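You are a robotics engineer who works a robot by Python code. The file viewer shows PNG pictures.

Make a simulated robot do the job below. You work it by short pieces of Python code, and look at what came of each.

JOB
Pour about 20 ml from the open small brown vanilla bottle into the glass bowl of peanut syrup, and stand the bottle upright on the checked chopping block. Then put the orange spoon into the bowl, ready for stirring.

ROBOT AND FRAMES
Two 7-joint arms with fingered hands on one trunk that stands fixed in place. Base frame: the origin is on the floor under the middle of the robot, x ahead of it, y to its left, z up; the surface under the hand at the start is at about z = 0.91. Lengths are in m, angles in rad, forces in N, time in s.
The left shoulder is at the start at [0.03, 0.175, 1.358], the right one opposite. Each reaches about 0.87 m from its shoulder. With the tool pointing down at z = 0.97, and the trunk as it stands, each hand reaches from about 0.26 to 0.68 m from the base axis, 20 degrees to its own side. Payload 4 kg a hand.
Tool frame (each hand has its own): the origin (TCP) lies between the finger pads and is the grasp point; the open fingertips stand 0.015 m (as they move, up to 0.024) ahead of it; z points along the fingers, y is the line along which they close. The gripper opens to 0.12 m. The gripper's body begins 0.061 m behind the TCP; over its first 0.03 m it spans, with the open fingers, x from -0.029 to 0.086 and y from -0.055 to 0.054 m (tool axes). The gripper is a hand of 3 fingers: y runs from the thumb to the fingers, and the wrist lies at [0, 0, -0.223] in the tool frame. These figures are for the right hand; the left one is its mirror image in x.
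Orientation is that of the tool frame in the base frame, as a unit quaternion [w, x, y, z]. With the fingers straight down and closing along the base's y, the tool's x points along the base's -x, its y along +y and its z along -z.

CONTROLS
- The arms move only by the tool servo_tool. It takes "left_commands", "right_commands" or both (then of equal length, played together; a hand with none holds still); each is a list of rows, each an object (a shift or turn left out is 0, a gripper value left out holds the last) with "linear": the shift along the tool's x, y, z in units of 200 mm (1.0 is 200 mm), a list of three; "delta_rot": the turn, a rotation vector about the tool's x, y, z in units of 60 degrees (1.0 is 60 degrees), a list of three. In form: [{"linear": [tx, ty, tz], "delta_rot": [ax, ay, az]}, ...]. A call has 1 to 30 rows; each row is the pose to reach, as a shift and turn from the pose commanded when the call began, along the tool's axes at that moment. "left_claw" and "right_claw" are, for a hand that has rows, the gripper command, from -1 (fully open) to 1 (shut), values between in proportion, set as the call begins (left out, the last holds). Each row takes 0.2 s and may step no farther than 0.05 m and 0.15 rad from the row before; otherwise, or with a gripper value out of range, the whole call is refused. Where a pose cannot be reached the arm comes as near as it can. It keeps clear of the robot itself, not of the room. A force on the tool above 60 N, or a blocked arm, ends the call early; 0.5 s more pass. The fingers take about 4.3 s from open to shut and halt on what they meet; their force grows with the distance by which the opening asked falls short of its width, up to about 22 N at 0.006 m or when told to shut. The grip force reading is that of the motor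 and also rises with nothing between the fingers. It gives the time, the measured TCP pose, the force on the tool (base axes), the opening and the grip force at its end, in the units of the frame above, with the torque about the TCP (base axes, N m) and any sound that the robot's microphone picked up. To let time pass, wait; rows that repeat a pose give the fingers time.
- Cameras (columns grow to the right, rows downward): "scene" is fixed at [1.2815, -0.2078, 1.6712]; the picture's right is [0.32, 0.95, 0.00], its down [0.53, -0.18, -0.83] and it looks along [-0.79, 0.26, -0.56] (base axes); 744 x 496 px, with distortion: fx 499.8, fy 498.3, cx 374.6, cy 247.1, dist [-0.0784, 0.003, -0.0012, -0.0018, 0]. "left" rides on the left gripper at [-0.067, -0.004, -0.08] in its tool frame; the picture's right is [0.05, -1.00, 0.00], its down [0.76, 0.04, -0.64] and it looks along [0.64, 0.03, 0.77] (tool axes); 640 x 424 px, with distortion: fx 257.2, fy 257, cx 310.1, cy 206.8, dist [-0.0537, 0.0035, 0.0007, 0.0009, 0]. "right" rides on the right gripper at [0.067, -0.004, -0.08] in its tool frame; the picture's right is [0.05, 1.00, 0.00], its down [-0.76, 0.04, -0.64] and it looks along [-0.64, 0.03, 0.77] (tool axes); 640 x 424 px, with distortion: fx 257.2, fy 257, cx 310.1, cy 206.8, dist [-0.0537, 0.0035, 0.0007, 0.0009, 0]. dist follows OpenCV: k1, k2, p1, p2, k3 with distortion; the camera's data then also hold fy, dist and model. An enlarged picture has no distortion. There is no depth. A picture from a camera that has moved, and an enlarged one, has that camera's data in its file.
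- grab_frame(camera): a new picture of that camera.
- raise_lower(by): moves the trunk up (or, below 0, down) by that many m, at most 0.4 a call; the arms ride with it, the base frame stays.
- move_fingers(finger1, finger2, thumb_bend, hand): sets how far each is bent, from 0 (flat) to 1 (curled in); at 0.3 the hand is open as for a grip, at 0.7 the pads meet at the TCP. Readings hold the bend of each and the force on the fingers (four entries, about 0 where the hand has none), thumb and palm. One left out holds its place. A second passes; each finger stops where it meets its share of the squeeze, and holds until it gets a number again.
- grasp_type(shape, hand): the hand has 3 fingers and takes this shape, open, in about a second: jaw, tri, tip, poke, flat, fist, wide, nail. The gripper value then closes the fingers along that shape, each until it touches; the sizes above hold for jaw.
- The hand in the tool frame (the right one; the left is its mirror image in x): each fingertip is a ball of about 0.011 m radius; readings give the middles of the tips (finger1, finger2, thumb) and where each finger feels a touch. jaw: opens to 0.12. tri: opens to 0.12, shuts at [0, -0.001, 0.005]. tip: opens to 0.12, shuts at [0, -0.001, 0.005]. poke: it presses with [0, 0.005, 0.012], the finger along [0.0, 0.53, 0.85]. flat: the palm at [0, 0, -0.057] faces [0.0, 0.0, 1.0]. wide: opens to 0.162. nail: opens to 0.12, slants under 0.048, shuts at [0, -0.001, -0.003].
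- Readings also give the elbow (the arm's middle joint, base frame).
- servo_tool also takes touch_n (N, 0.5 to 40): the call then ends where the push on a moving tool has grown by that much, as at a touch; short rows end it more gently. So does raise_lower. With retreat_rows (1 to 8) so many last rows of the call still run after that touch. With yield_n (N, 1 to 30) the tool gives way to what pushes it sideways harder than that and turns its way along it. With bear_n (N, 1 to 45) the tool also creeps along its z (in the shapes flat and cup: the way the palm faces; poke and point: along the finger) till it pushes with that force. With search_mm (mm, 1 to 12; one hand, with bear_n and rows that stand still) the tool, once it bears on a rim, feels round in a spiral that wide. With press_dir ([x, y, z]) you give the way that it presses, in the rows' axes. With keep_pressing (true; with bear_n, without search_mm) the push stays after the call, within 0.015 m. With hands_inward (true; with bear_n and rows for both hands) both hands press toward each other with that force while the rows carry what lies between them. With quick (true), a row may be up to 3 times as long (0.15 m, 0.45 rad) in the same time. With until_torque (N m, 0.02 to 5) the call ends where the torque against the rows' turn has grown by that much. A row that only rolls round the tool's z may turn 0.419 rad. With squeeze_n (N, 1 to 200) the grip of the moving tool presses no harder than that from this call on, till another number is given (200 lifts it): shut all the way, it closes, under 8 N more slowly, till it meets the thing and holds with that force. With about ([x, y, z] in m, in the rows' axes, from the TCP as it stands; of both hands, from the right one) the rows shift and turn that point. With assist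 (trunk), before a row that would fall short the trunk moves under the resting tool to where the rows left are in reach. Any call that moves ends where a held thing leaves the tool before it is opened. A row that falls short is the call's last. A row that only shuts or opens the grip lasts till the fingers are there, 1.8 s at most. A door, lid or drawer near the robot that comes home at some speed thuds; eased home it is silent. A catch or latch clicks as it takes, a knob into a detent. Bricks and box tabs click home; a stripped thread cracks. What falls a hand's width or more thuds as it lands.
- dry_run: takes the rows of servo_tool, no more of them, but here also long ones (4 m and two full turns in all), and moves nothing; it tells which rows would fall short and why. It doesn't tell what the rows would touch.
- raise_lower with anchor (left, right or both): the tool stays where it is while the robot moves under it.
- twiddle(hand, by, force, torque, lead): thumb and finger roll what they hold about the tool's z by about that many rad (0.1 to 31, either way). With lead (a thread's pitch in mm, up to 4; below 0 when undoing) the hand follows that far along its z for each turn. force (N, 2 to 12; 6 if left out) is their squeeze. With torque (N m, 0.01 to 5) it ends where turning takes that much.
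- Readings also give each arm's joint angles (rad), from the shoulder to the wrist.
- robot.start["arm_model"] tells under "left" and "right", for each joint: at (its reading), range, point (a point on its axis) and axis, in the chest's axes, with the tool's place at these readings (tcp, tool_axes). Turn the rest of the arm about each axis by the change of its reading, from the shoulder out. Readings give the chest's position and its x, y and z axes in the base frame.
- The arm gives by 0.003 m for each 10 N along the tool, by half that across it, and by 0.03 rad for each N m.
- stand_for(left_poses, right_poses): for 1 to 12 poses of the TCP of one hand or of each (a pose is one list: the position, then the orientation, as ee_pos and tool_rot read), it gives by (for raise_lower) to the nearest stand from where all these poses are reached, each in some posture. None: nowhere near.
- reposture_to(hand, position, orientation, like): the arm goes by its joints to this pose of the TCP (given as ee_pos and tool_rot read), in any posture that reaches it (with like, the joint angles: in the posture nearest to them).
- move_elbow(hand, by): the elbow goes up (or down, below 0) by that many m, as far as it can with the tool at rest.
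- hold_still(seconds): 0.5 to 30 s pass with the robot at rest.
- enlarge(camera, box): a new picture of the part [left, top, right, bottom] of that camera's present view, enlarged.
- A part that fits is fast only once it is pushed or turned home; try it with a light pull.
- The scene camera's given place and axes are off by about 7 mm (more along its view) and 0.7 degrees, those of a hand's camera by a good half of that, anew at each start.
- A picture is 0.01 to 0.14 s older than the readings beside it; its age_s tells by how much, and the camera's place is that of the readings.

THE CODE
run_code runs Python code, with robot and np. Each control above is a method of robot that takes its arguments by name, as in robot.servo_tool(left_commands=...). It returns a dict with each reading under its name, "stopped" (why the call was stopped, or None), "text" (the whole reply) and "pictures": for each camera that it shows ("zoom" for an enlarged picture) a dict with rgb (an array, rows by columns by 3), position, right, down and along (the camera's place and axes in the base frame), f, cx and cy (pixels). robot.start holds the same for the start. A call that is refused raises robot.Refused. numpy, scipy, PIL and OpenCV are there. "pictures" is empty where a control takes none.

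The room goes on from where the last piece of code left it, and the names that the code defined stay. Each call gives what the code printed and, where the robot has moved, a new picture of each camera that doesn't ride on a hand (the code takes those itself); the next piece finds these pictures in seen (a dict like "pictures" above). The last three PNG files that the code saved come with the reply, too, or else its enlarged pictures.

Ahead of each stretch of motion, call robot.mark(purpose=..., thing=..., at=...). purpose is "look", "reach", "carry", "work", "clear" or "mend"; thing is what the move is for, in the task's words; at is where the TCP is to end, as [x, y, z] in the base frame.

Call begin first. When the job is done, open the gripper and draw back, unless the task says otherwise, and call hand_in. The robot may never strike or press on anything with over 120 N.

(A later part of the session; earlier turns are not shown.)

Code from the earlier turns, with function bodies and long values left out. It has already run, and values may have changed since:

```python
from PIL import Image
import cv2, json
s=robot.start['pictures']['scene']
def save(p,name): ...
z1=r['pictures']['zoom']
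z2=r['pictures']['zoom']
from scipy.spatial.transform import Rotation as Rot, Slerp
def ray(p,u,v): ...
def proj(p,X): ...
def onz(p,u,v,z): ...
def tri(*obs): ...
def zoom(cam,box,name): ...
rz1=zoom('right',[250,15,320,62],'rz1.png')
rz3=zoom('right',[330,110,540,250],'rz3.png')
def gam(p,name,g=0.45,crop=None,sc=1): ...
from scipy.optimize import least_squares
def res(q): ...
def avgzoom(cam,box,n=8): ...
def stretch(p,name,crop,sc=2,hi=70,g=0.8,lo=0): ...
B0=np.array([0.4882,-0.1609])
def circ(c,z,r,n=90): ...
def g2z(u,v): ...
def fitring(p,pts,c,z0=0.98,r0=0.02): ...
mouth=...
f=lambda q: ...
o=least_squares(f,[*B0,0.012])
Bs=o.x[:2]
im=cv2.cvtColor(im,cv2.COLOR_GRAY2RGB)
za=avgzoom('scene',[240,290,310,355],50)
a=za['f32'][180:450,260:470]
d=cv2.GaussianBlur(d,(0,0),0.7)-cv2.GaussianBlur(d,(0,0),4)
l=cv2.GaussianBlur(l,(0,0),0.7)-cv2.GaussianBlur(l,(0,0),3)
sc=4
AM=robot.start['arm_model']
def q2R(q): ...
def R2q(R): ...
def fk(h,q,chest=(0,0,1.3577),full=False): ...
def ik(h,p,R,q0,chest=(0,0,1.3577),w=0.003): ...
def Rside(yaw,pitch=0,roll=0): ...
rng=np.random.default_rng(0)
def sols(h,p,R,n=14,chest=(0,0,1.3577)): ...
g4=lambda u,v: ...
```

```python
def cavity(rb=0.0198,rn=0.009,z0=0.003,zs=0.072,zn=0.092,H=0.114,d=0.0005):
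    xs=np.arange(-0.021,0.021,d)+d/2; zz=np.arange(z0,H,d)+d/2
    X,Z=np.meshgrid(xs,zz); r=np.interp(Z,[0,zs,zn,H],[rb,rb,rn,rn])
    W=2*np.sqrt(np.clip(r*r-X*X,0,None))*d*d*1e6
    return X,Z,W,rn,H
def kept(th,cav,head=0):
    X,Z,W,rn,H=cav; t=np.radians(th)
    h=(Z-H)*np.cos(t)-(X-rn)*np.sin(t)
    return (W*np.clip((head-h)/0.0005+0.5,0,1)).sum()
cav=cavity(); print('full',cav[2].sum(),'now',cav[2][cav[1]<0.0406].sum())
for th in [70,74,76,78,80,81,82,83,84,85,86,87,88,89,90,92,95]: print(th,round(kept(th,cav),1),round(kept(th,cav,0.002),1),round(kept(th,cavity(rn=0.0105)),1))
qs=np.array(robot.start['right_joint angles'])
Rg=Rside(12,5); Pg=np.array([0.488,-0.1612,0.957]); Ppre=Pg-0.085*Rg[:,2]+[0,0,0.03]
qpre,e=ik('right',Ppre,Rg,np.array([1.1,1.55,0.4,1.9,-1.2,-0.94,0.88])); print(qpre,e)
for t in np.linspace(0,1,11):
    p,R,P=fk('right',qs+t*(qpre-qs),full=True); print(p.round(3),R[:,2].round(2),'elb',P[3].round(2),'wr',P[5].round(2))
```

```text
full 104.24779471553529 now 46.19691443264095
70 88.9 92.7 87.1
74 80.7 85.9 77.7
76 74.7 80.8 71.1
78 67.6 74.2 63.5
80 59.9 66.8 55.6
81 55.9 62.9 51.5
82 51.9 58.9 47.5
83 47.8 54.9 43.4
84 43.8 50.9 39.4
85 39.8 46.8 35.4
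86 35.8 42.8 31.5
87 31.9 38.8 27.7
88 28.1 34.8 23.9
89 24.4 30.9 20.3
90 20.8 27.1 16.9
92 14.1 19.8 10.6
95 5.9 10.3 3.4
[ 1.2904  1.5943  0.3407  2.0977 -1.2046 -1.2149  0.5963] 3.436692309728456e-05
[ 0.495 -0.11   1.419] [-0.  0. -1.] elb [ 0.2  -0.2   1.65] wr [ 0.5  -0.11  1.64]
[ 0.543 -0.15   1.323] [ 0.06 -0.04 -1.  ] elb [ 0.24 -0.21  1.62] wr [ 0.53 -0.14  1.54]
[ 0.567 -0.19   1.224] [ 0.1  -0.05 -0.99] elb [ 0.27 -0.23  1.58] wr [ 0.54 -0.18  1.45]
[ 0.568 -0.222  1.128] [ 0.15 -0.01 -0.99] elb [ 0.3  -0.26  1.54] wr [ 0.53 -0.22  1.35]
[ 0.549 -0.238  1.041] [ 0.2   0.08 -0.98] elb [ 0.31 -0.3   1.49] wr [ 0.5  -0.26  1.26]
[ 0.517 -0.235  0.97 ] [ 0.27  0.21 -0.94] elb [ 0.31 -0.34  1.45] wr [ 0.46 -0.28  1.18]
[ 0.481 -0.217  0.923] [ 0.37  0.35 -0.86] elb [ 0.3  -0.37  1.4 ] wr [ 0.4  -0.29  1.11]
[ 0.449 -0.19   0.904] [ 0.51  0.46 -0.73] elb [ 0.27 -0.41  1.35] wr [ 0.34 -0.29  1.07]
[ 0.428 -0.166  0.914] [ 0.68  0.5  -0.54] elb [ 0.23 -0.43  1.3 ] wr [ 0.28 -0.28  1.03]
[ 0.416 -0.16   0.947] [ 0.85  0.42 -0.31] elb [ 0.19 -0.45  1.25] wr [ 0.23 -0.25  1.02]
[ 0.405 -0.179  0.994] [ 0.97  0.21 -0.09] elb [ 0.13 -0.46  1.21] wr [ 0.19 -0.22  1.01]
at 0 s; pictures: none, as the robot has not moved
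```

```python
last=robot.start
CMD={h:(np.array(last[h+'_ee_pos']),q2R(last[h+'_tool_rot'])) for h in ['left','right']}
def rows_for(h,poses,base=None):
    p0,R0_=base or CMD[h]
    return [{'linear':(R0_.T@(p-p0)/0.2).tolist(),'delta_rot':(Rot.from_matrix(R0_.T@R).as_rotvec()/np.radians(60)).tolist()} for p,R in poses]
def steps(h,poses):
    ps=[CMD[h]]+list(poses)
    return (max(np.linalg.norm(a[0]-b[0]) for a,b in zip(ps,ps[1:])),max(Rot.from_matrix(a[1].T@b[1]).magnitude() for a,b in zip(ps,ps[1:])))
def sim(h,poses,q,every=3,chest=(0,0,1.3577)):
    q=np.array(q)
    for i,(p,R) in enumerate(poses):
        q,e=ik(h,p,R,q,chest)
        if i%every==every-1 or i==len(poses)-1: print(i,p.round(3),R[:,2].round(2),q.round(2),round(e,4),fk(h,q,chest,True)[2][3].round(2))
    return q
def bez(P,t):
    P=[np.array(p,float) for p in P]
    while len(P)>1: P=[a+(b-a)*t for a,b in zip(P,P[1:])]
    return P[0]
def ease(n,a=0.15,b=0.15):
    t=(np.arange(n)+.5)/n; v=np.minimum(1,np.minimum(t/max(a,1e-6),(1-t)/max(b,1e-6))); return np.cumsum(v)/v.sum()
p0,Rs=CMD['right']
rv=Rot.from_matrix(Rg@Rs.T).as_rotvec(); print(rv,np.linalg.norm(rv))
for sign in [0,1]:
    r=rv if sign==0 else rv*(1-2*np.pi/np.linalg.norm(rv))
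    poses=[(bez([p0,[0.52,-0.14,1.25],[0.39,-0.185,1.10],Ppre],t),Rot.from_rotvec(r*t).as_matrix()@Rs) for t in ease(26)]
    print(steps('right',poses)); sim('right',poses,qs)
    print(robot.dry_run(right_commands=rows_for('right',poses))['text'])
```

```text
[ 2.0131  0.2116 -2.1969] 2.987306738241761
(np.float64(0.02277676150693623), 0.13515656936360682)
2 [ 0.499 -0.114  1.393] [-0.    0.11 -0.99] [-0.39  0.47 -0.2   1.39 -0.15  1.34 -1.21] 0.0 [ 0.2  -0.21  1.64]
5 [ 0.496 -0.127  1.328] [ 0.04  0.36 -0.93] [-0.22  0.43 -0.21  1.62  0.12  1.06 -1.19] 0.0 [ 0.2  -0.24  1.64]
8 [ 0.482 -0.141  1.264] [ 0.15  0.57 -0.81] [ 0.02  0.43 -0.15  1.87  0.49  0.79 -1.36] 0.0 [ 0.2  -0.28  1.63]
11 [ 0.461 -0.154  1.203] [ 0.32  0.7  -0.64] [ 0.35  0.5  -0.    2.09  1.03  0.66 -1.78] 0.0 [ 0.21 -0.33  1.59]
14 [ 0.439 -0.165  1.145] [ 0.52  0.72 -0.45] [ 0.61  0.68  0.07  2.22  1.56  0.76 -2.26] 0.0 [ 0.23 -0.38  1.53]
17 [ 0.419 -0.174  1.091] [ 0.72  0.64 -0.28] [ 0.8   0.95  0.08  2.26  1.83  1.02 -2.48] 0.0 [ 0.23 -0.43  1.44]
20 [ 0.406 -0.179  1.041] [ 0.88  0.46 -0.15] [ 0.96  1.25  0.12  2.21  1.94  1.25 -2.52] 0.0 [ 0.22 -0.45  1.33]
23 [ 0.404 -0.179  1.002] [ 0.96  0.25 -0.09] [ 1.07  1.49  0.19  2.12  2.01  1.4  -2.47] 0.0 [ 0.2  -0.44  1.25]
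25 [ 0.405 -0.179  0.994] [ 0.97  0.21 -0.09] [ 1.09  1.54  0.2   2.1   2.03  1.42 -2.45] 0.0 [ 0.19 -0.44  1.23]
every row is in reach
right fingertips at the last pose, as now bent (base frame): [[0.425, -0.246, 1.009], [0.422, -0.247, 0.979], [0.392, -0.108, 0.994]]
(np.float64(0.02277676150693623), 0.1491174758568161)
2 [ 0.499 -0.114  1.393] [ 0.02 -0.11 -0.99] [-0.48  0.51 -0.2   1.39 -0.36  1.39 -1.31] 0.0 [ 0.2  -0.19  1.64]
5 [ 0.496 -0.127  1.328] [ 0.13 -0.37 -0.92] [-0.56  0.55 -0.23  1.64 -0.67  1.19 -1.36] 0.0 [ 0.21 -0.17  1.64]
8 [ 0.482 -0.141  1.264] [ 0.31 -0.56 -0.77] [-0.67  0.63 -0.3   1.94 -1.07  1.01 -1.23] 0.0 [ 0.21 -0.14  1.64]
11 [ 0.461 -0.154  1.203] [ 0.53 -0.62 -0.57] [-0.76  0.81 -0.39  2.21 -1.58  0.95 -0.9 ] 0.0 [ 0.23 -0.08  1.61]
14 [ 0.439 -0.165  1.145] [ 0.74 -0.56 -0.37] [-0.77  1.13 -0.42  2.37 -2.03  1.17 -0.55] 0.0 [ 0.27 -0.02  1.54]
17 [ 0.419 -0.174  1.091] [ 0.91 -0.37 -0.2 ] [-0.76  1.55 -0.49  2.39 -2.24  1.5  -0.39] 0.0 [0.28 0.04 1.41]
20 [ 0.406 -0.179  1.041] [ 0.99 -0.1  -0.1 ] [-0.75  1.96 -0.61  2.28 -2.3   1.75 -0.4 ] 0.0 [0.26 0.05 1.28]
23 [ 0.404 -0.179  1.002] [ 0.98  0.16 -0.08] [-0.53  2.06 -0.72  2.14 -2.54  2.01 -0.72] 0.006 [0.28 0.   1.23]
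25 [ 0.405 -0.179  0.994] [ 0.97  0.21 -0.09] [-0.51  2.06 -0.74  2.13 -2.61  2.01 -0.8 ] 0.0121 [ 0.29 -0.    1.23]
every row is in reach
right fingertips at the last pose, as now bent (base frame): [[0.425, -0.246, 1.009], [0.422, -0.247, 0.979], [0.392, -0.108, 0.994]]
at 0 s; pictures: scene
```

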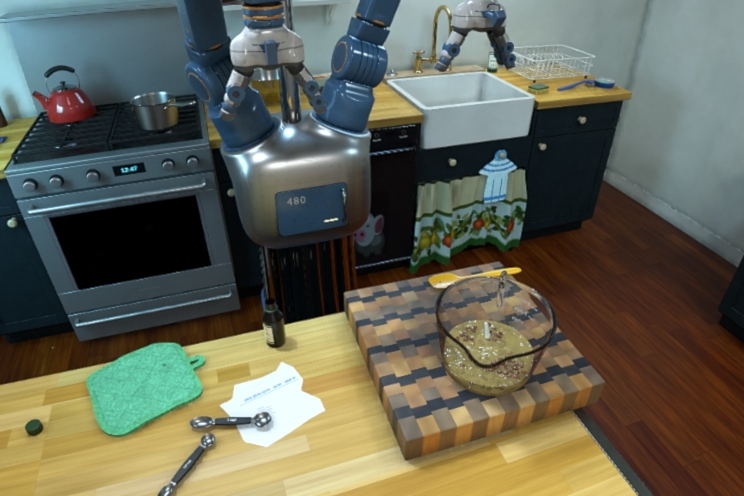

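```python
for Pm,Rm in [(np.array([0.41,-0.18,1.08]),Rside(12,22)),(np.array([0.42,-0.18,1.13]),Rside(12,30))]:
    qm,e=ik('right',Pm,Rm,np.array([0.9,1.2,0.3,2.1,-1.0,-0.8,0.7])); print(qm,e)
    for t in np.linspace(0,1,11):
        p,R,P=fk('right',qs+t*(qm-qs),full=True); print(p.round(3),R[:,2].round(2),'tips',(p+R@[0,.075,.005]).round(3),(p+R@[0,-.075,.005]).round(3))
def lin(a,b,n,ea=0.15,eb=0.15):
    rv=Rot.from_matrix(b[1]@a[1].T).as_rotvec()
    return [(a[0]+(b[0]-a[0])*t,Rot.from_rotvec(rv*t).as_matrix()@a[1]) for t in ease(n,ea,eb)]
W=[(Pm,Rm),(Ppre,Rg),(Pg,Rg),(np.array([0.55,-0.1,1.12]),Rside(15,5)),(np.array([0.76,0.05,1.17]),Rside(20,5)),(np.array([0.77,0.07,1.17]),Rside(20,5,92)),(np.array([0.76,0.05,1.17]),Rside(20,5)),(np.array([0.54,0.07,1.015]),Rside(25,5))]
q=qm
for a,b in zip(W,W[1:]): q=sim('right',lin(a,b,10),q,5)
```

```text
[ 1.004   1.1522  0.3764  2.51   -0.5889 -1.2746  0.5741] 6.946412057546435e-05
[ 0.495 -0.11   1.419] [-0.  0. -1.] tips [ 0.495 -0.035  1.414] [ 0.495 -0.185  1.414]
[ 0.529 -0.128  1.336] [ 0.06  0.02 -1.  ] tips [ 0.545 -0.055  1.333] [ 0.514 -0.201  1.328]
[ 0.546 -0.146  1.255] [ 0.11  0.07 -0.99] tips [ 0.577 -0.078  1.258] [ 0.517 -0.214  1.242]
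[ 0.548 -0.161  1.18 ] [ 0.17  0.13 -0.98] tips [ 0.591 -0.1    1.19 ] [ 0.505 -0.219  1.16 ]
[ 0.536 -0.168  1.116] [ 0.24  0.2  -0.95] tips [ 0.591 -0.12   1.135] [ 0.483 -0.214  1.088]
[ 0.515 -0.168  1.067] [ 0.32  0.29 -0.9 ] tips [ 0.579 -0.138  1.094] [ 0.455 -0.196  1.031]
[ 0.491 -0.163  1.035] [ 0.42  0.36 -0.83] tips [ 0.558 -0.154  1.067] [ 0.428 -0.168  0.995]
[ 0.467 -0.156  1.023] [ 0.54  0.41 -0.74] tips [ 0.533 -0.172  1.055] [ 0.407 -0.136  0.983]
[ 0.446 -0.153  1.028] [ 0.67  0.4  -0.62] tips [ 0.503 -0.194  1.055] [ 0.396 -0.109  0.995]
[ 0.428 -0.16   1.049] [ 0.8   0.34 -0.5 ] tips [ 0.469 -0.221  1.064] [ 0.395 -0.095  1.029]
[ 0.41 -0.18  1.08] [ 0.91  0.19 -0.37] tips [ 0.43  -0.252  1.078] [ 0.399 -0.106  1.078]
[ 0.8338  0.8482  0.4216  2.5656 -0.3127 -1.0724  0.7421] 0.013452737598772024
[ 0.495 -0.11   1.419] [-0.  0. -1.] tips [ 0.495 -0.035  1.414] [ 0.495 -0.185  1.414]
[ 0.522 -0.119  1.351] [ 0.06  0.05 -1.  ] tips [ 0.539 -0.045  1.351] [ 0.505 -0.191  1.341]
[ 0.537 -0.128  1.287] [ 0.12  0.11 -0.99] tips [ 0.57  -0.06   1.294] [ 0.505 -0.194  1.27 ]
[ 0.541 -0.135  1.229] [ 0.19  0.18 -0.97] tips [ 0.588 -0.079  1.243] [ 0.495 -0.19   1.205]
[ 0.536 -0.141  1.18 ] [ 0.26  0.25 -0.93] tips [ 0.595 -0.1    1.202] [ 0.48  -0.18   1.148]
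[ 0.525 -0.144  1.141] [ 0.35  0.3  -0.89] tips [ 0.592 -0.123  1.168] [ 0.462 -0.163  1.104]
[ 0.51  -0.147  1.114] [ 0.44  0.35 -0.83] tips [ 0.578 -0.148  1.144] [ 0.445 -0.143  1.075]
[ 0.492 -0.15   1.1  ] [ 0.54  0.36 -0.76] tips [ 0.557 -0.174  1.128] [ 0.432 -0.122  1.063]
[ 0.472 -0.156  1.097] [ 0.65  0.35 -0.67] tips [ 0.528 -0.202  1.12 ] [ 0.423 -0.107  1.068]
[ 0.452 -0.166  1.106] [ 0.75  0.3  -0.59] tips [ 0.492 -0.229  1.117] [ 0.419 -0.101  1.089]
[ 0.43  -0.183  1.124] [ 0.84  0.21 -0.5 ] tips [ 0.452 -0.255  1.12 ] [ 0.417 -0.109  1.123]
4 [ 0.413 -0.179  1.062] [ 0.93  0.2  -0.3 ] [ 0.94  1.23  0.26  2.43 -0.72 -1.37  0.65] 0.0 [ 0.23 -0.44  1.35]
9 [ 0.405 -0.179  0.994] [ 0.97  0.21 -0.09] [ 1.    1.52  0.14  2.1  -1.07 -1.5   0.73] 0.0 [ 0.21 -0.43  1.24]
4 [ 0.447 -0.17   0.976] [ 0.97  0.21 -0.09] [ 0.95  1.57  0.2   1.96 -1.01 -1.43  0.78] 0.0 [ 0.23 -0.41  1.23]
9 [ 0.488 -0.161  0.957] [ 0.97  0.21 -0.09] [ 0.89  1.62  0.25  1.81 -0.96 -1.36  0.84] 0.0 [ 0.24 -0.39  1.22]
4 [ 0.519 -0.131  1.038] [ 0.97  0.23 -0.09] [ 0.81  1.46  0.38  2.   -0.8  -1.32  0.73] 0.0 [ 0.27 -0.4   1.28]
9 [ 0.55 -0.1   1.12] [ 0.96  0.26 -0.09] [ 0.72  1.31  0.53  2.12 -0.59 -1.26  0.67] 0.0 [ 0.29 -0.39  1.34]
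4 [ 0.655 -0.025  1.145] [ 0.95  0.3  -0.09] [ 0.49  1.37  0.63  1.76 -0.42 -1.02  0.69] 0.0 [ 0.33 -0.32  1.35]
9 [0.76 0.05 1.17] [ 0.94  0.34 -0.09] [ 0.22  1.51  0.69  1.2  -0.35 -0.69  0.73] 0.0 [ 0.36 -0.22  1.33]
4 [0.765 0.06  1.17 ] [ 0.96  0.28 -0.06] [ 0.01  1.46  0.37  1.15 -0.2  -0.81  0.17] 0.0 [ 0.36 -0.17  1.37]
9 [0.77 0.07 1.17] [0.97 0.26 0.  ] [-0.17  1.49  0.08  1.06 -0.09 -0.89 -0.4 ] 0.0 [ 0.36 -0.12  1.37]
4 [0.765 0.06  1.17 ] [ 0.96  0.28 -0.06] [ 0.02  1.46  0.38  1.15 -0.2  -0.81  0.16] 0.0 [ 0.36 -0.17  1.36]
9 [0.76 0.05 1.17] [ 0.94  0.34 -0.09] [ 0.23  1.52  0.7   1.2  -0.36 -0.69  0.71] 0.0 [ 0.36 -0.22  1.33]
4 [0.65  0.06  1.092] [ 0.92  0.38 -0.09] [ 0.36  1.58  0.63  1.56 -0.49 -1.    0.68] 0.0 [ 0.35 -0.26  1.29]
9 [0.54  0.07  1.015] [ 0.9   0.42 -0.09] [ 0.45  1.74  0.49  1.72 -0.67 -1.24  0.65] 0.0 [ 0.33 -0.26  1.23]
at 0 s; pictures: none, as the robot has not moved
```

```python
for Pm,Rm in [(np.array([0.46,-0.20,1.14]),Rside(16,32)),(np.array([0.47,-0.2,1.16]),Rside(16,35))]:
    qm,e=ik('right',Pm,Rm,np.array([0.8,1.0,0.3,2.3,-0.6,-0.8,0.7])); print(qm,e)
    for t in np.linspace(0,1,11):
        p,R,P=fk('right',qs+t*(qm-qs),full=True); print(p.round(3),R[:,2].round(2),'tips',(p+R@[0,.075,.005]).round(3),(p+R@[0,-.075,.005]).round(3),P[3].round(2))
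    sim('right',lin((Pm,Rm),(Ppre,Rg),10),qm,2)
```

```text
[ 0.7895  0.7171  0.4106  2.473  -0.3235 -0.85    0.8431] 3.297731142977941e-05
[ 0.495 -0.11   1.419] [-0.  0. -1.] tips [ 0.495 -0.035  1.414] [ 0.495 -0.185  1.414] [ 0.2  -0.2   1.65]
[ 0.52  -0.121  1.36 ] [ 0.06  0.05 -1.  ] tips [ 0.538 -0.048  1.36 ] [ 0.503 -0.193  1.35 ] [ 0.21 -0.21  1.64]
[ 0.535 -0.132  1.305] [ 0.12  0.11 -0.99] tips [ 0.57  -0.066  1.311] [ 0.502 -0.198  1.289] [ 0.22 -0.23  1.62]
[ 0.542 -0.143  1.255] [ 0.19  0.17 -0.97] tips [ 0.591 -0.087  1.268] [ 0.495 -0.196  1.231] [ 0.23 -0.25  1.61]
[ 0.542 -0.151  1.211] [ 0.27  0.22 -0.94] tips [ 0.603 -0.112  1.232] [ 0.484 -0.188  1.18 ] [ 0.24 -0.27  1.6 ]
[ 0.536 -0.158  1.175] [ 0.35  0.27 -0.9 ] tips [ 0.604 -0.139  1.202] [ 0.472 -0.175  1.14 ] [ 0.24 -0.29  1.59]
[ 0.526 -0.164  1.149] [ 0.44  0.31 -0.84] tips [ 0.595 -0.167  1.178] [ 0.461 -0.159  1.112] [ 0.24 -0.32  1.57]
[ 0.512 -0.17   1.133] [ 0.53  0.33 -0.78] tips [ 0.578 -0.195  1.16 ] [ 0.452 -0.142  1.097] [ 0.24 -0.34  1.56]
[ 0.497 -0.177  1.126] [ 0.63  0.33 -0.7 ] tips [ 0.552 -0.223  1.148] [ 0.447 -0.129  1.097] [ 0.24 -0.36  1.54]
[ 0.479 -0.187  1.129] [ 0.73  0.3  -0.62] tips [ 0.521 -0.248  1.14 ] [ 0.445 -0.122  1.111] [ 0.23 -0.38  1.53]
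[ 0.46 -0.2   1.14] [ 0.82  0.23 -0.53] tips [ 0.485 -0.271  1.137] [ 0.443 -0.127  1.137] [ 0.21 -0.41  1.52]
1 [ 0.452 -0.197  1.118] [ 0.85  0.23 -0.47] [ 0.83  0.85  0.38  2.47 -0.43 -1.01  0.8 ] 0.0 [ 0.22 -0.42  1.47]
3 [ 0.439 -0.192  1.084] [ 0.9   0.23 -0.37] [ 0.89  1.05  0.31  2.43 -0.61 -1.19  0.74] 0.0 [ 0.23 -0.44  1.41]
5 [ 0.426 -0.187  1.05 ] [ 0.94  0.22 -0.27] [ 0.95  1.24  0.25  2.34 -0.8  -1.33  0.71] 0.0 [ 0.23 -0.44  1.34]
7 [ 0.414 -0.182  1.017] [ 0.96  0.22 -0.16] [ 0.99  1.42  0.19  2.21 -0.97 -1.43  0.71] 0.0 [ 0.22 -0.44  1.28]
9 [ 0.405 -0.179  0.994] [ 0.97  0.21 -0.09] [ 1.01  1.52  0.15  2.1  -1.08 -1.49  0.73] 0.0 [ 0.21 -0.43  1.24]
[ 0.7255  0.6162  0.4179  2.4545 -0.2307 -0.7256  0.8779] 4.5980863712732374e-05
[ 0.495 -0.11   1.419] [-0.  0. -1.] tips [ 0.495 -0.035  1.414] [ 0.495 -0.185  1.414] [ 0.2  -0.2   1.65]
[ 0.517 -0.118  1.366] [ 0.06  0.06 -1.  ] tips [ 0.535 -0.045  1.367] [ 0.499 -0.191  1.356] [ 0.21 -0.21  1.64]
[ 0.531 -0.127  1.317] [ 0.12  0.12 -0.99] tips [ 0.566 -0.061  1.325] [ 0.497 -0.192  1.3  ] [ 0.22 -0.23  1.63]
[ 0.538 -0.135  1.273] [ 0.19  0.18 -0.97] tips [ 0.588 -0.081  1.288] [ 0.49  -0.188  1.249] [ 0.23 -0.25  1.62]
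[ 0.54  -0.143  1.235] [ 0.26  0.24 -0.94] tips [ 0.601 -0.105  1.256] [ 0.481 -0.178  1.204] [ 0.23 -0.27  1.61]
[ 0.536 -0.15   1.203] [ 0.35  0.28 -0.9 ] tips [ 0.604 -0.132  1.23 ] [ 0.472 -0.165  1.168] [ 0.23 -0.29  1.6 ]
[ 0.529 -0.157  1.179] [ 0.43  0.31 -0.85] tips [ 0.598 -0.162  1.207] [ 0.463 -0.15   1.143] [ 0.23 -0.31  1.59]
[ 0.518 -0.165  1.163] [ 0.52  0.33 -0.79] tips [ 0.583 -0.192  1.189] [ 0.458 -0.135  1.129] [ 0.23 -0.33  1.58]
[ 0.504 -0.175  1.155] [ 0.62  0.32 -0.72] tips [ 0.56  -0.221  1.175] [ 0.455 -0.125  1.128] [ 0.22 -0.35  1.57]
[ 0.489 -0.186  1.154] [ 0.71  0.28 -0.65] tips [ 0.53  -0.248  1.164] [ 0.454 -0.121  1.137] [ 0.21 -0.37  1.56]
[ 0.47 -0.2   1.16] [ 0.79  0.23 -0.57] tips [ 0.495 -0.271  1.157] [ 0.453 -0.127  1.157] [ 0.2  -0.39  1.55]
1 [ 0.46  -0.197  1.135] [ 0.83  0.23 -0.51] [ 0.78  0.76  0.39  2.47 -0.34 -0.92  0.84] 0.0 [ 0.22 -0.41  1.51]
3 [ 0.445 -0.192  1.096] [ 0.89  0.23 -0.4 ] [ 0.85  0.98  0.32  2.45 -0.54 -1.16  0.77] 0.0 [ 0.23 -0.43  1.43]
5 [ 0.43  -0.187  1.058] [ 0.93  0.22 -0.28] [ 0.91  1.2   0.25  2.36 -0.75 -1.32  0.73] 0.0 [ 0.23 -0.44  1.35]
7 [ 0.415 -0.182  1.02 ] [ 0.96  0.21 -0.17] [ 0.96  1.4   0.17  2.22 -0.95 -1.44  0.72] 0.0 [ 0.23 -0.44  1.29]
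9 [ 0.405 -0.179  0.994] [ 0.97  0.21 -0.09] [ 0.99  1.52  0.13  2.1  -1.07 -1.51  0.74] 0.0 [ 0.22 -0.43  1.24]
at 0 s; pictures: none, as the robot has not moved
```

```python
def brief(r,h):
    print('t',r['time_s'],'stopped',r['stopped'])
    for k in ['ee_pos','tool_rot','force','wrist_torque','opening','grasp_force','bend','finger forces','fingertips','joint angles']: print(' ',k,r.get(h+'_'+k))
    print('  chest',r.get('chest position'))
def go(h,poses,quiet=False,**kw):
    global last
    r=robot.servo_tool(**{h+'_commands':rows_for(h,poses)},**kw); last=r
    meas=(np.array(r[h+'_ee_pos']),q2R(r[h+'_tool_rot']))
    err=np.linalg.norm(meas[0]-poses[-1][0]); aerr=Rot.from_matrix(meas[1].T@poses[-1][1]).magnitude()
    CMD[h]=meas if (r['stopped'] or err>0.01) else poses[-1]
    if not quiet or r['stopped']: brief(r,h); print('  err',round(err,4),round(aerr,4))
    return r
Pm,Rm=np.array([0.46,-0.20,1.14]),Rside(16,32)
qm,e=ik('right',Pm,Rm,np.array([0.8,1.0,0.3,2.3,-0.6,-0.8,0.7]))
robot.mark(purpose='reach',thing='vanilla bottle',at=Pg.tolist())
r=robot.reposture_to(hand='right',position=Pm.tolist(),orientation=R2q(Rm),like=qm.tolist()); last=r
print(r['text'])
CMD['right']=(Pm,Rm)
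R1=robot.grab_frame(camera='right')['pictures']['right']; save(R1,'R1.png')
poses=[(bez([Pm,[0.40,-0.19,1.06],Ppre],t),R) for t,(_,R) in zip(ease(7),lin((Pm,Rm),(Ppre,Rg),7))]
print(robot.dry_run(right_commands=rows_for('right',poses+[(Pg,Rg)]))['text'])
```

```text
time_s: 3.4
left_ee_pos: [0.371, 0.3139, 1.4259]
left_tool_rot: [0.001, -0.001, 1.0, 0.0]
left_force: [0.2, 0.5, -0.5]
left_wrist_torque: [0.0, 0.01, -0.02]
left_opening: 0.12
left_grasp_force: 0.1
left_shape: jaw
left_bend: [0.3, 0.3, 0.3]
left_finger forces: [0.1, 0.1, 0.0, 0.1, 0.1, 0.0]
left_fingertips: [[-0.0152, 0.0716, 0.0046], [0.0148, 0.071, 0.0054], [0.0003, -0.0715, 0.0031]]
left_joint angles: [0.113, -0.01, 0.023, 1.733, -0.354, 1.396, 1.538]
left_elbow: [0.0595, 0.2914, 1.6704]
right_ee_pos: [0.4612, -0.2007, 1.1407]
right_tool_rot: [-0.068, 0.867, 0.121, 0.479]
right_force: [0.3, -1.0, 0.2]
right_wrist_torque: [0.0, 0.02, 0.0]
right_opening: 0.1201
right_grasp_force: 0.1
right_shape: jaw
right_bend: [0.3, 0.3, 0.3]
right_finger forces: [0.0, 0.0, 0.0, 0.0, 0.0, 0.0]
right_fingertips: [[0.0145, 0.0715, 0.0053], [-0.0154, 0.0705, 0.0046], [-0.0001, -0.0726, 0.0027]]
right_joint angles: [0.798, 0.716, 0.419, 2.475, -0.318, -0.848, 0.838]
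right_elbow: [0.2125, -0.4107, 1.5182]
trunk travel left (down, up): [-0.42, 0.12]
chest position: [0.0005, -0.0004, 1.356]
chest axes: [[1.0, 0.0, -0.0003], [0.0, 1.0, 0.0], [0.0003, 0.0, 1.0]]
every row is in reach
right fingertips at the last pose, as now bent (base frame): [[0.509, -0.229, 0.971], [0.506, -0.229, 0.942], [0.476, -0.09, 0.957]]
at 3 s; pictures: scene, R1.png
```

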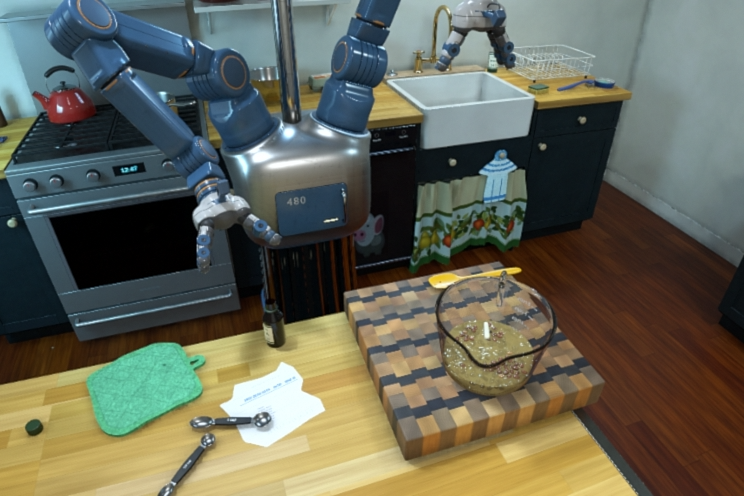

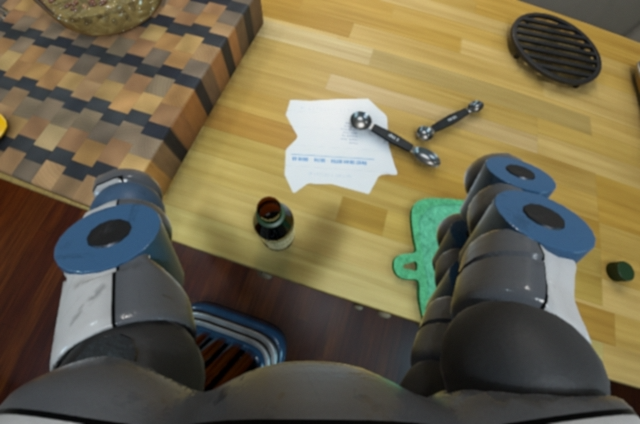

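```python
r1z=zoom('right',[225,188,325,258],'r1z.png')
r=go('right',poses,right_claw=-0.45)
R2=robot.grab_frame(camera='right')['pictures']['right']; save(R2,'R2.png')
print(proj(R2,[[0.488,-0.161,1.026],[0.488,-0.161,0.913]]))
print(r['pictures'].keys())
```

```text
t 5.1 stopped None
  ee_pos [0.4045, -0.1754, 0.9934]
  tool_rot [-0.07, 0.734, 0.077, 0.671]
  force [-0.7, -0.4, 0.1]
  wrist_torque [0.02, -0.01, 0.02]
  opening 0.09
  grasp_force 0.1
  bend [0.41, 0.41, 0.4]
  finger forces [0.0, 0.1, 0.1, 0.0, 0.1, 0.1]
  fingertips [[0.0149, 0.0548, 0.0054], [-0.0151, 0.054, 0.0052], [0.0001, -0.0564, 0.0041]]
  joint angles [1.033, 1.536, 0.164, 2.1, -1.086, -1.48, 0.703]
  chest [0.0005, -0.0004, 1.356]
  err 0.0036 0.0026
[[319.5086  57.1886]
 [308.7092 201.784 ]]
dict_keys([])
at 5 s; pictures: scene, r1z.png, R2.png
```

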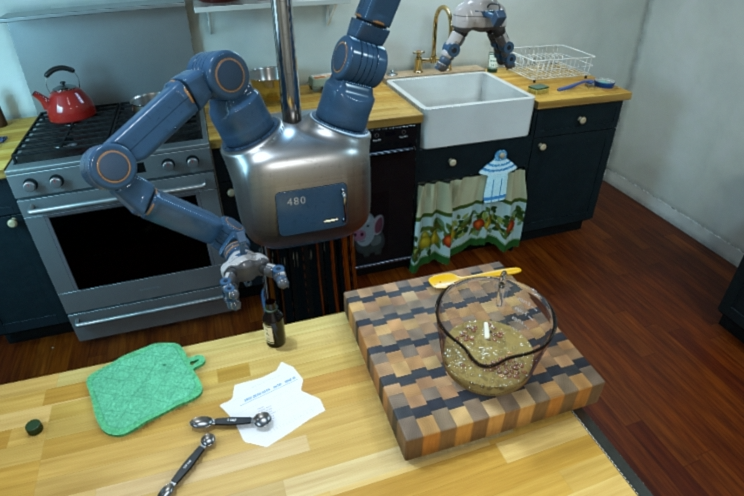

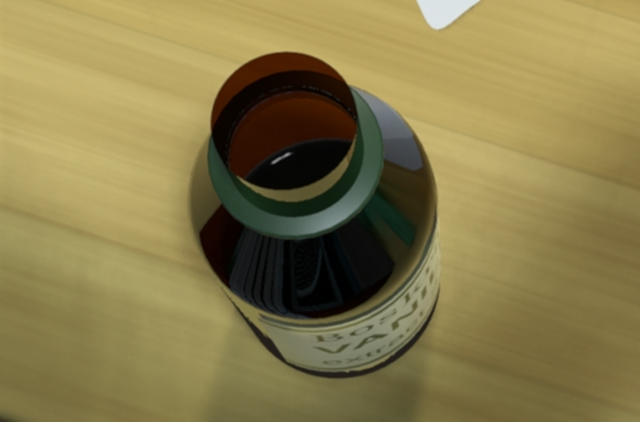

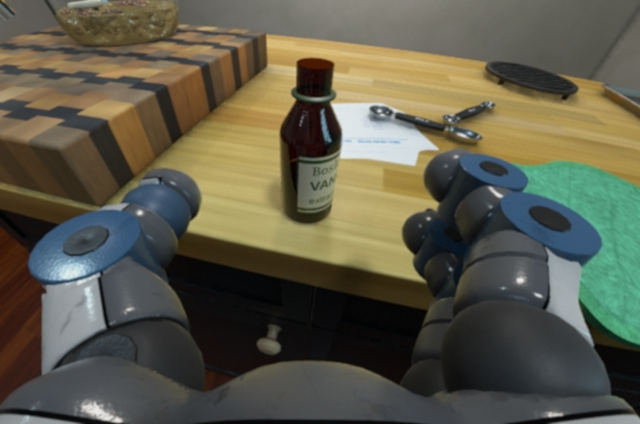

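```python
r2z=avgzoom('right',[230,50,400,228],6); 
stretch(r2z,'g1.png',(220,0,420,422),2.6,160,0.55)
r2b=avgzoom('right',[270,50,360,125],4); stretch(r2b,'g2.png',(140,0,500,422),2.4,200,0.6)
r2c=avgzoom('right',[265,135,355,225],6); stretch(r2c,'g3.png',(160,0,480,422),2.6,90,0.6)
print(R2['position'],r2z['position'],r2z['rgb'].shape)
print(robot.grab_frame(camera='right')['text'])
```

```text
noise 2.314598855942969
noise 2.115266235181853
noise 2.306705522408565
[ 0.3313 -0.1868  1.0669] [ 0.3313 -0.1868  1.0669] (422, 640, 3)
taken
at 5 s; pictures: g1.png, g2.png, g3.png
```

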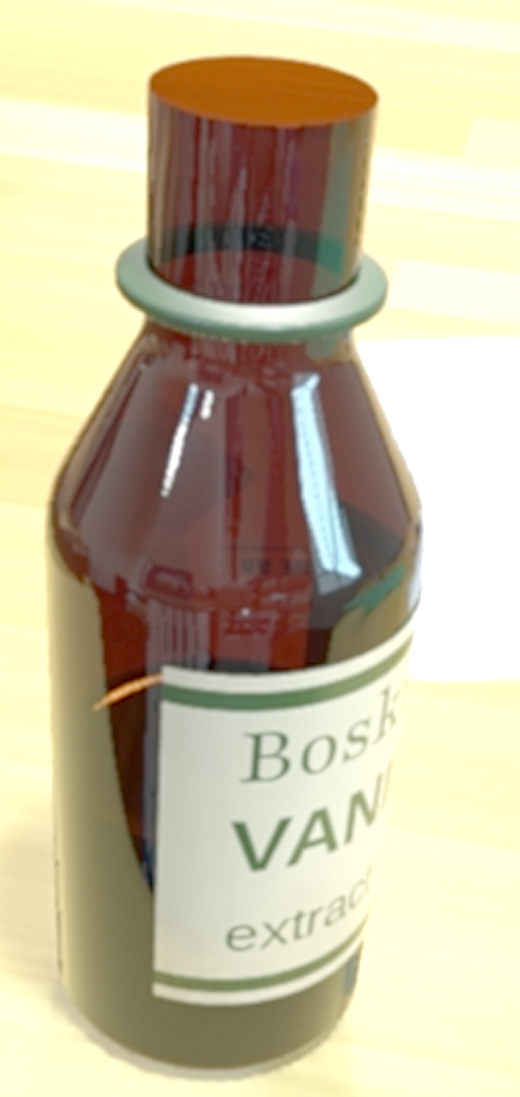

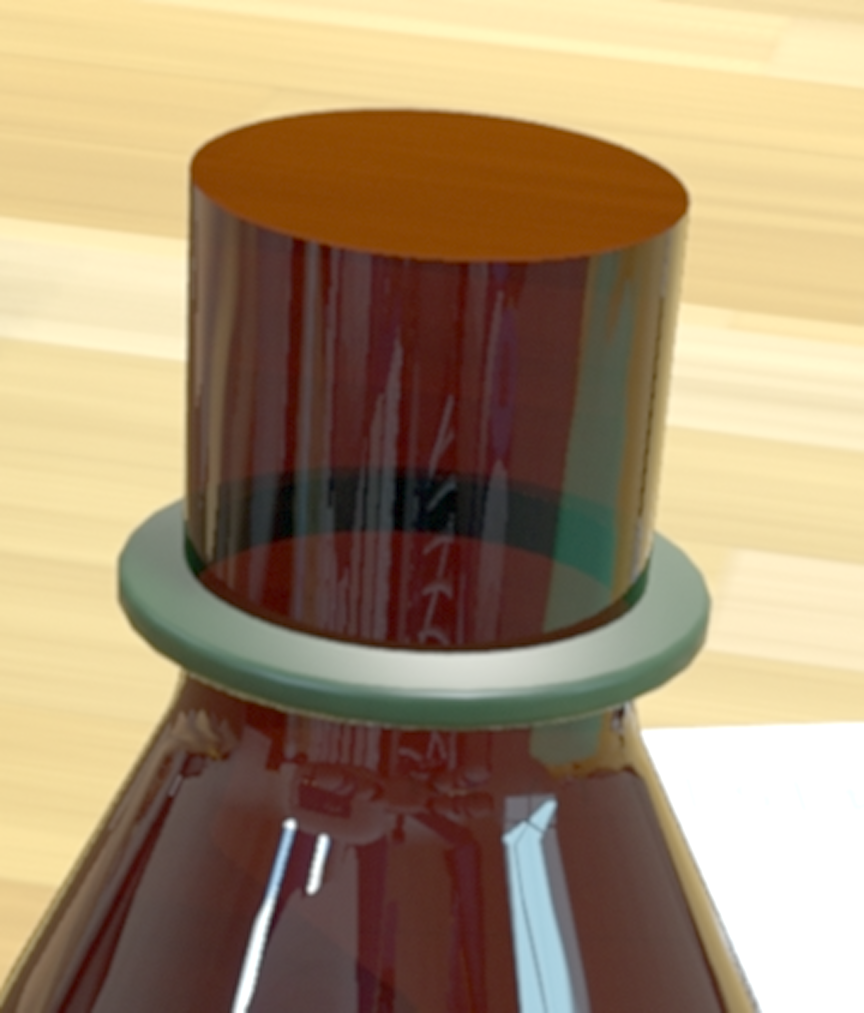

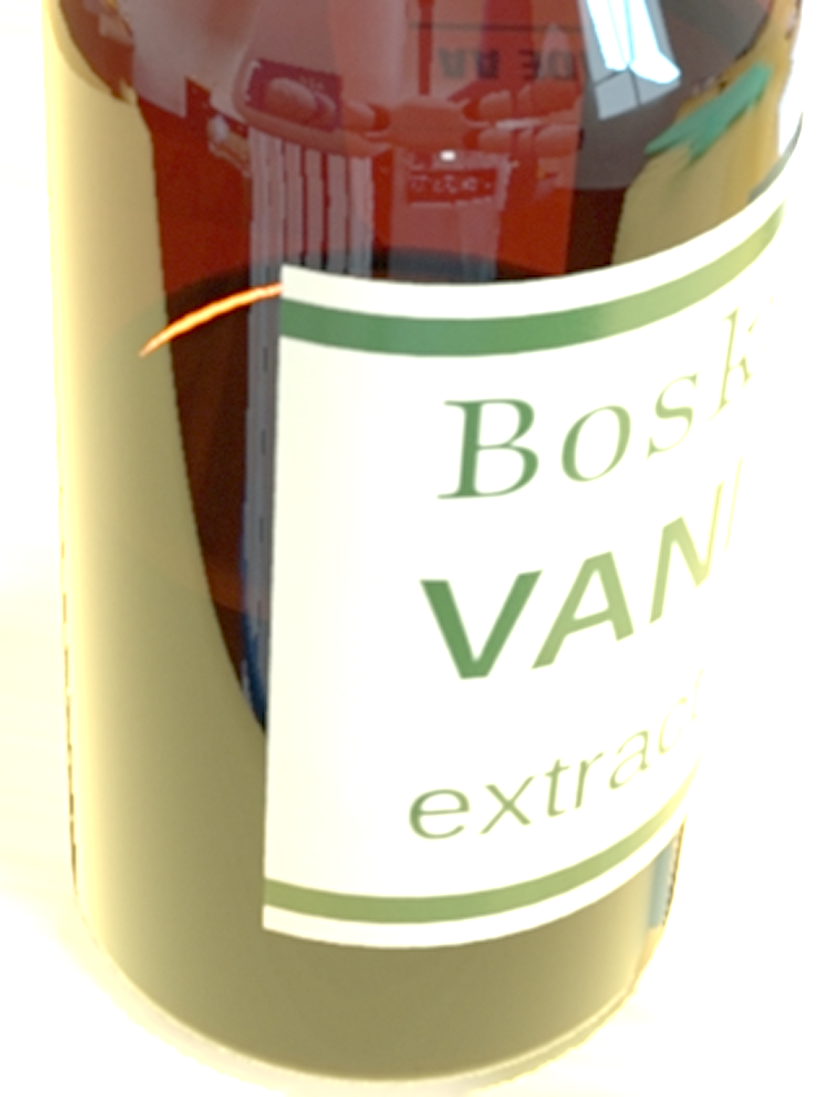

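```python
def mp(x0,y0,sc): return lambda u,v:(x0+(u+.5)/sc-.5,y0+(v+.5)/sc-.5)
m1,m2,m3=mp(220,0,2.6),mp(140,0,2.4),mp(160,0,2.6)
M,e=tri((r1z,284,121),(r2b,*m2(440,184))); print(M,e)
print(tri((r1z,284,121),(r2b,*m2(440,184)),(rz1,270,254),(z2,344,133)))
C=M[:2]
print('mouth',fitring(r2b,[m2(*q) for q in [(190,168),(240,127),(400,107),(600,138),(689,203),(620,247),(480,261),(300,236)]],C,1.025,0.01))
print('bottom',fitring(r2z,[m1(*q) for q in [(70,1020),(120,1062),(210,1081),(290,1063),(340,1025)]],C,0.912,0.02))
print('liq bottom',fitring(r2c,[m3(*q) for q in [(130,985),(230,1052),(380,1079),(520,1053),(610,1003)]],C,0.912,0.02))
print('level top',fitring(r2c,[m3(*q) for q in [(165,297),(240,268),(400,247),(520,260),(240,612),(140,565)]],C,0.95,0.02))
print('label top',fitring(r2c,[m3(*q) for q in [(283,265),(450,285),(600,272),(720,225),(790,160)]],C,0.97,0.02))
print('label bot',fitring(r2c,[m3(*q) for q in [(263,928),(400,947),(550,921),(650,862)]],C,0.93,0.02))
def silh(p,u,v,C):
    o,d=ray(p,u,v); t=((C-o[:2])@d[:2])/(d[:2]@d[:2]); X=o+t*d; return round(X[2],4),round(np.linalg.norm(X[:2]-C),4)
for q in [(148,150),(147,322),(120,368),(80,435),(53,487),(47,520),(49,700),(58,950),(374,150),(354,337),(392,420),(420,490),(424,530),(412,650)]: print(q,silh(r2z,*m1(*q),C))
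```

```text
[ 0.4857 -0.1594  1.0233] [0.0001, 0.0001]
(array([ 0.4866, -0.1602,  1.0238]), [0.0013, 0.0011, 0.0019, 0.0016])
mouth (array([1.0235, 0.0104]), np.float64(0.0002))
bottom (array([0.9095, 0.0217]), np.float64(0.0004))
liq bottom (array([0.9113, 0.0212]), np.float64(0.0002))
level top (array([0.9483, 0.0204]), np.float64(0.0006))
label top (array([0.9743, 0.0219]), np.float64(0.0001))
label bot (array([0.9253, 0.0225]), np.float64(0.0))
(148, 150) (np.float64(1.0178), np.float64(0.0105))
(147, 322) (np.float64(1.0017), np.float64(0.0103))
(120, 368) (np.float64(0.9969), np.float64(0.013))
(80, 435) (np.float64(0.9897), np.float64(0.0172))
(53, 487) (np.float64(0.9839), np.float64(0.0201))
(47, 520) (np.float64(0.98), np.float64(0.0209))
(49, 700) (np.float64(0.9562), np.float64(0.0213))
(58, 950) (np.float64(0.9137), np.float64(0.0212))
(374, 150) (np.float64(1.0192), np.float64(0.0106))
(354, 337) (np.float64(1.0017), np.float64(0.0108))
(392, 420) (np.float64(0.9936), np.float64(0.0157))
(420, 490) (np.float64(0.9865), np.float64(0.0197))
(424, 530) (np.float64(0.982), np.float64(0.0208))
(412, 650) (np.float64(0.9667), np.float64(0.0216))
at 5 s; pictures: none, as the robot has not moved
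```

```python
def resync(h,r=None):
    r=r or last; CMD[h]=(np.array(r[h+'_ee_pos']),CMD[h][1])
resync('right')
Pg=np.array([0.4858,-0.1595,0.954])-0.003*Rg[:,2]
p0=CMD['right'][0]
poses=[(bez([p0,Pg-0.05*Rg[:,2],Pg],t),Rg) for t in ease(7,0.15,0.35)]
r=go('right',poses,right_claw=-0.2)
R3=robot.grab_frame(camera='right')['pictures']['right']; save(R3,'R3.png')
print(proj(R3,[[*C,0.9095],[*C,0.954],[*C,1.0]]))
if not r['stopped'] and np.linalg.norm(np.array(r['right_ee_pos'])-Pg)<0.003:
    r3z=zoom('right',[200,0,430,290],'r3z.png')
    r=go('right',[(Pg,Rg)]*2,right_claw=1,squeeze_n=15)
    R4=robot.grab_frame(camera='right')['pictures']['right']; save(R4,'R4.png')
```

```text
t 7.0 stopped None
  ee_pos [0.4849, -0.1618, 0.955]
  tool_rot [-0.07, 0.734, 0.077, 0.671]
  force [0.3, 0.1, -0.9]
  wrist_torque [-0.04, 0.03, 0.0]
  opening 0.0714
  grasp_force 0.0
  bend [0.46, 0.46, 0.46]
  finger forces [0.1, 0.0, 0.0, 0.0, 0.0, 0.0]
  fingertips [[0.0156, 0.0462, 0.0047], [-0.0154, 0.0457, 0.0049], [0.0, -0.0476, 0.0031]]
  joint angles [0.915, 1.634, 0.26, 1.813, -0.981, -1.349, 0.824]
  chest [0.0007, 0.0004, 1.3579]
  err 0.0027 0.0026
[[300.4123 260.0981]
 [303.3679 200.5232]
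 [309.1768  87.1897]]
t 9.3 stopped None
  ee_pos [0.4852, -0.1616, 0.9547]
  tool_rot [-0.07, 0.733, 0.077, 0.672]
  force [-0.5, 0.0, 0.5]
  wrist_torque [0.01, 0.02, -0.03]
  opening 0.0374
  grasp_force 14.9
  bend [0.58, 0.58, 0.58]
  finger forces [6.7, 6.1, 0.0, 0.0, 13.1, 0.0]
  fingertips [[0.015, 0.0296, 0.0055], [-0.0148, 0.0289, 0.0044], [0.0006, -0.0295, 0.0033]]
  joint angles [0.915, 1.634, 0.26, 1.812, -0.981, -1.349, 0.824]
  chest [0.0007, 0.0005, 1.3579]
  err 0.0028 0.0013
at 9 s; pictures: scene, R3.png, r3z.png, R4.png
```

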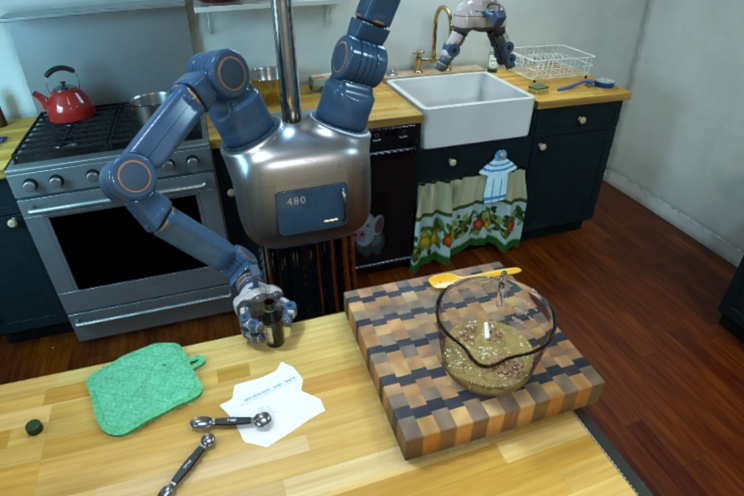

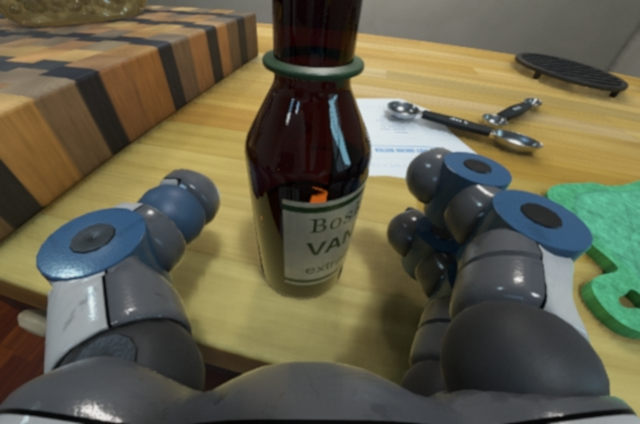

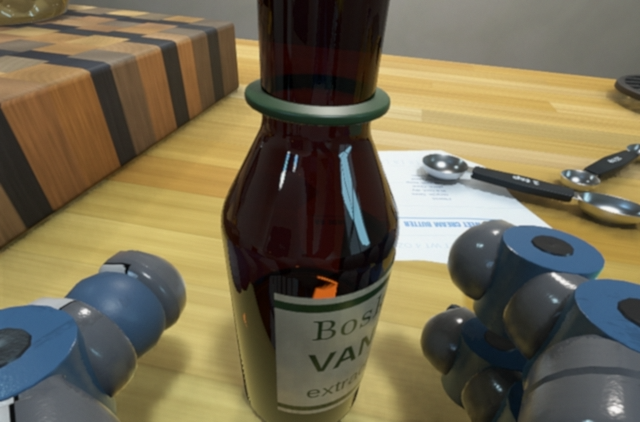

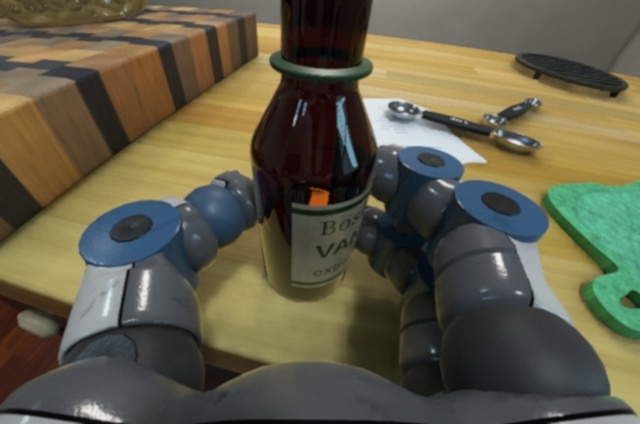

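```python
def meas(h,r=None):
    r=r or last; return np.array(r[h+'_ee_pos']),q2R(r[h+'_tool_rot'])
pg,Rgm=meas('right')
def tool_pt(p,u,v,x,T):
    o,d=ray(p,u,v); o=T[1].T@(o-T[0]); d=T[1].T@d; return o+d*(x-o[0])/d[0]
print('thumb knuckle',tool_pt(R4,79,250,0.012,(pg,Rgm)),tool_pt(R4,128,228,0.012,(pg,Rgm)))
print('finger knuckle',tool_pt(R4,548,222,0.027,(pg,Rgm)))
r4z=avgzoom('right',[225,20,400,310],3); stretch(r4z,'g1.png',(170,0,470,422),2.6,200,0.55)
# bottle in the tool frame
ax_t=Rg.T@np.array([0,0,1.]); mouth_t=Rg.T@(np.array([0.4862,-0.1613,1.0235])-pg); lip_t=mouth_t+np.array([0,-0.0104,0])
print(ax_t,mouth_t)
BOWL=np.array([0.736,0.194])
LIP=np.array([0.733,0.172,1.168])
def pourpose(th,yaw=8,lip=None):
    R=Rside(yaw,5,th); return ((LIP if lip is None else lip)-R@lip_t,R)
for th in [50,60,70,80,85,90]:
    p,R=pourpose(th); pts=[p+R@np.array(x) for x in [[-0.012,-0.062,-0.03],[0.012,-0.062,-0.03],[-0.025,-0.055,-0.07]]]+[p+R@(mouth_t-0.114*ax_t+[0,-0.0213,0])]
    print(th,p,[(round(np.linalg.norm(x[:2]-BOWL),3),round(x[2],3)) for x in pts])
```

```text
thumb knuckle [ 0.012  -0.0617 -0.0397] [ 0.012  -0.0529 -0.0308]
finger knuckle [ 0.027   0.0585 -0.0374]
noise 2.2340793956700526
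[ 0.9962  0.     -0.0872] [ 0.0686 -0.0001 -0.005 ]
50 [0.7402 0.113  1.1318] [(np.float64(0.061), np.float64(1.078)), (np.float64(0.047), np.float64(1.094)), (np.float64(0.099), np.float64(1.078)), (np.float64(0.102), np.float64(1.086))]
60 [0.741  0.1077 1.1427] [(np.float64(0.074), np.float64(1.084)), (np.float64(0.056), np.float64(1.096)), (np.float64(0.109), np.float64(1.086)), (np.float64(0.115), np.float64(1.102))]
70 [0.7415 0.1043 1.1543] [(np.float64(0.086), np.float64(1.093)), (np.float64(0.065), np.float64(1.101)), (np.float64(0.119), np.float64(1.096)), (np.float64(0.125), np.float64(1.119))]
80 [0.7417 0.103  1.1664] [(np.float64(0.097), np.float64(1.104)), (np.float64(0.075), np.float64(1.108)), (np.float64(0.127), np.float64(1.109)), (np.float64(0.132), np.float64(1.137))]
85 [0.7416 0.1031 1.1724] [(np.float64(0.102), np.float64(1.11)), (np.float64(0.079), np.float64(1.112)), (np.float64(0.131), np.float64(1.116)), (np.float64(0.134), np.float64(1.147))]
90 [0.7415 0.1037 1.1785] [(np.float64(0.107), np.float64(1.116)), (np.float64(0.084), np.float64(1.116)), (np.float64(0.135), np.float64(1.123)), (np.float64(0.136), np.float64(1.157))]
at 9 s; pictures: g1.png
```

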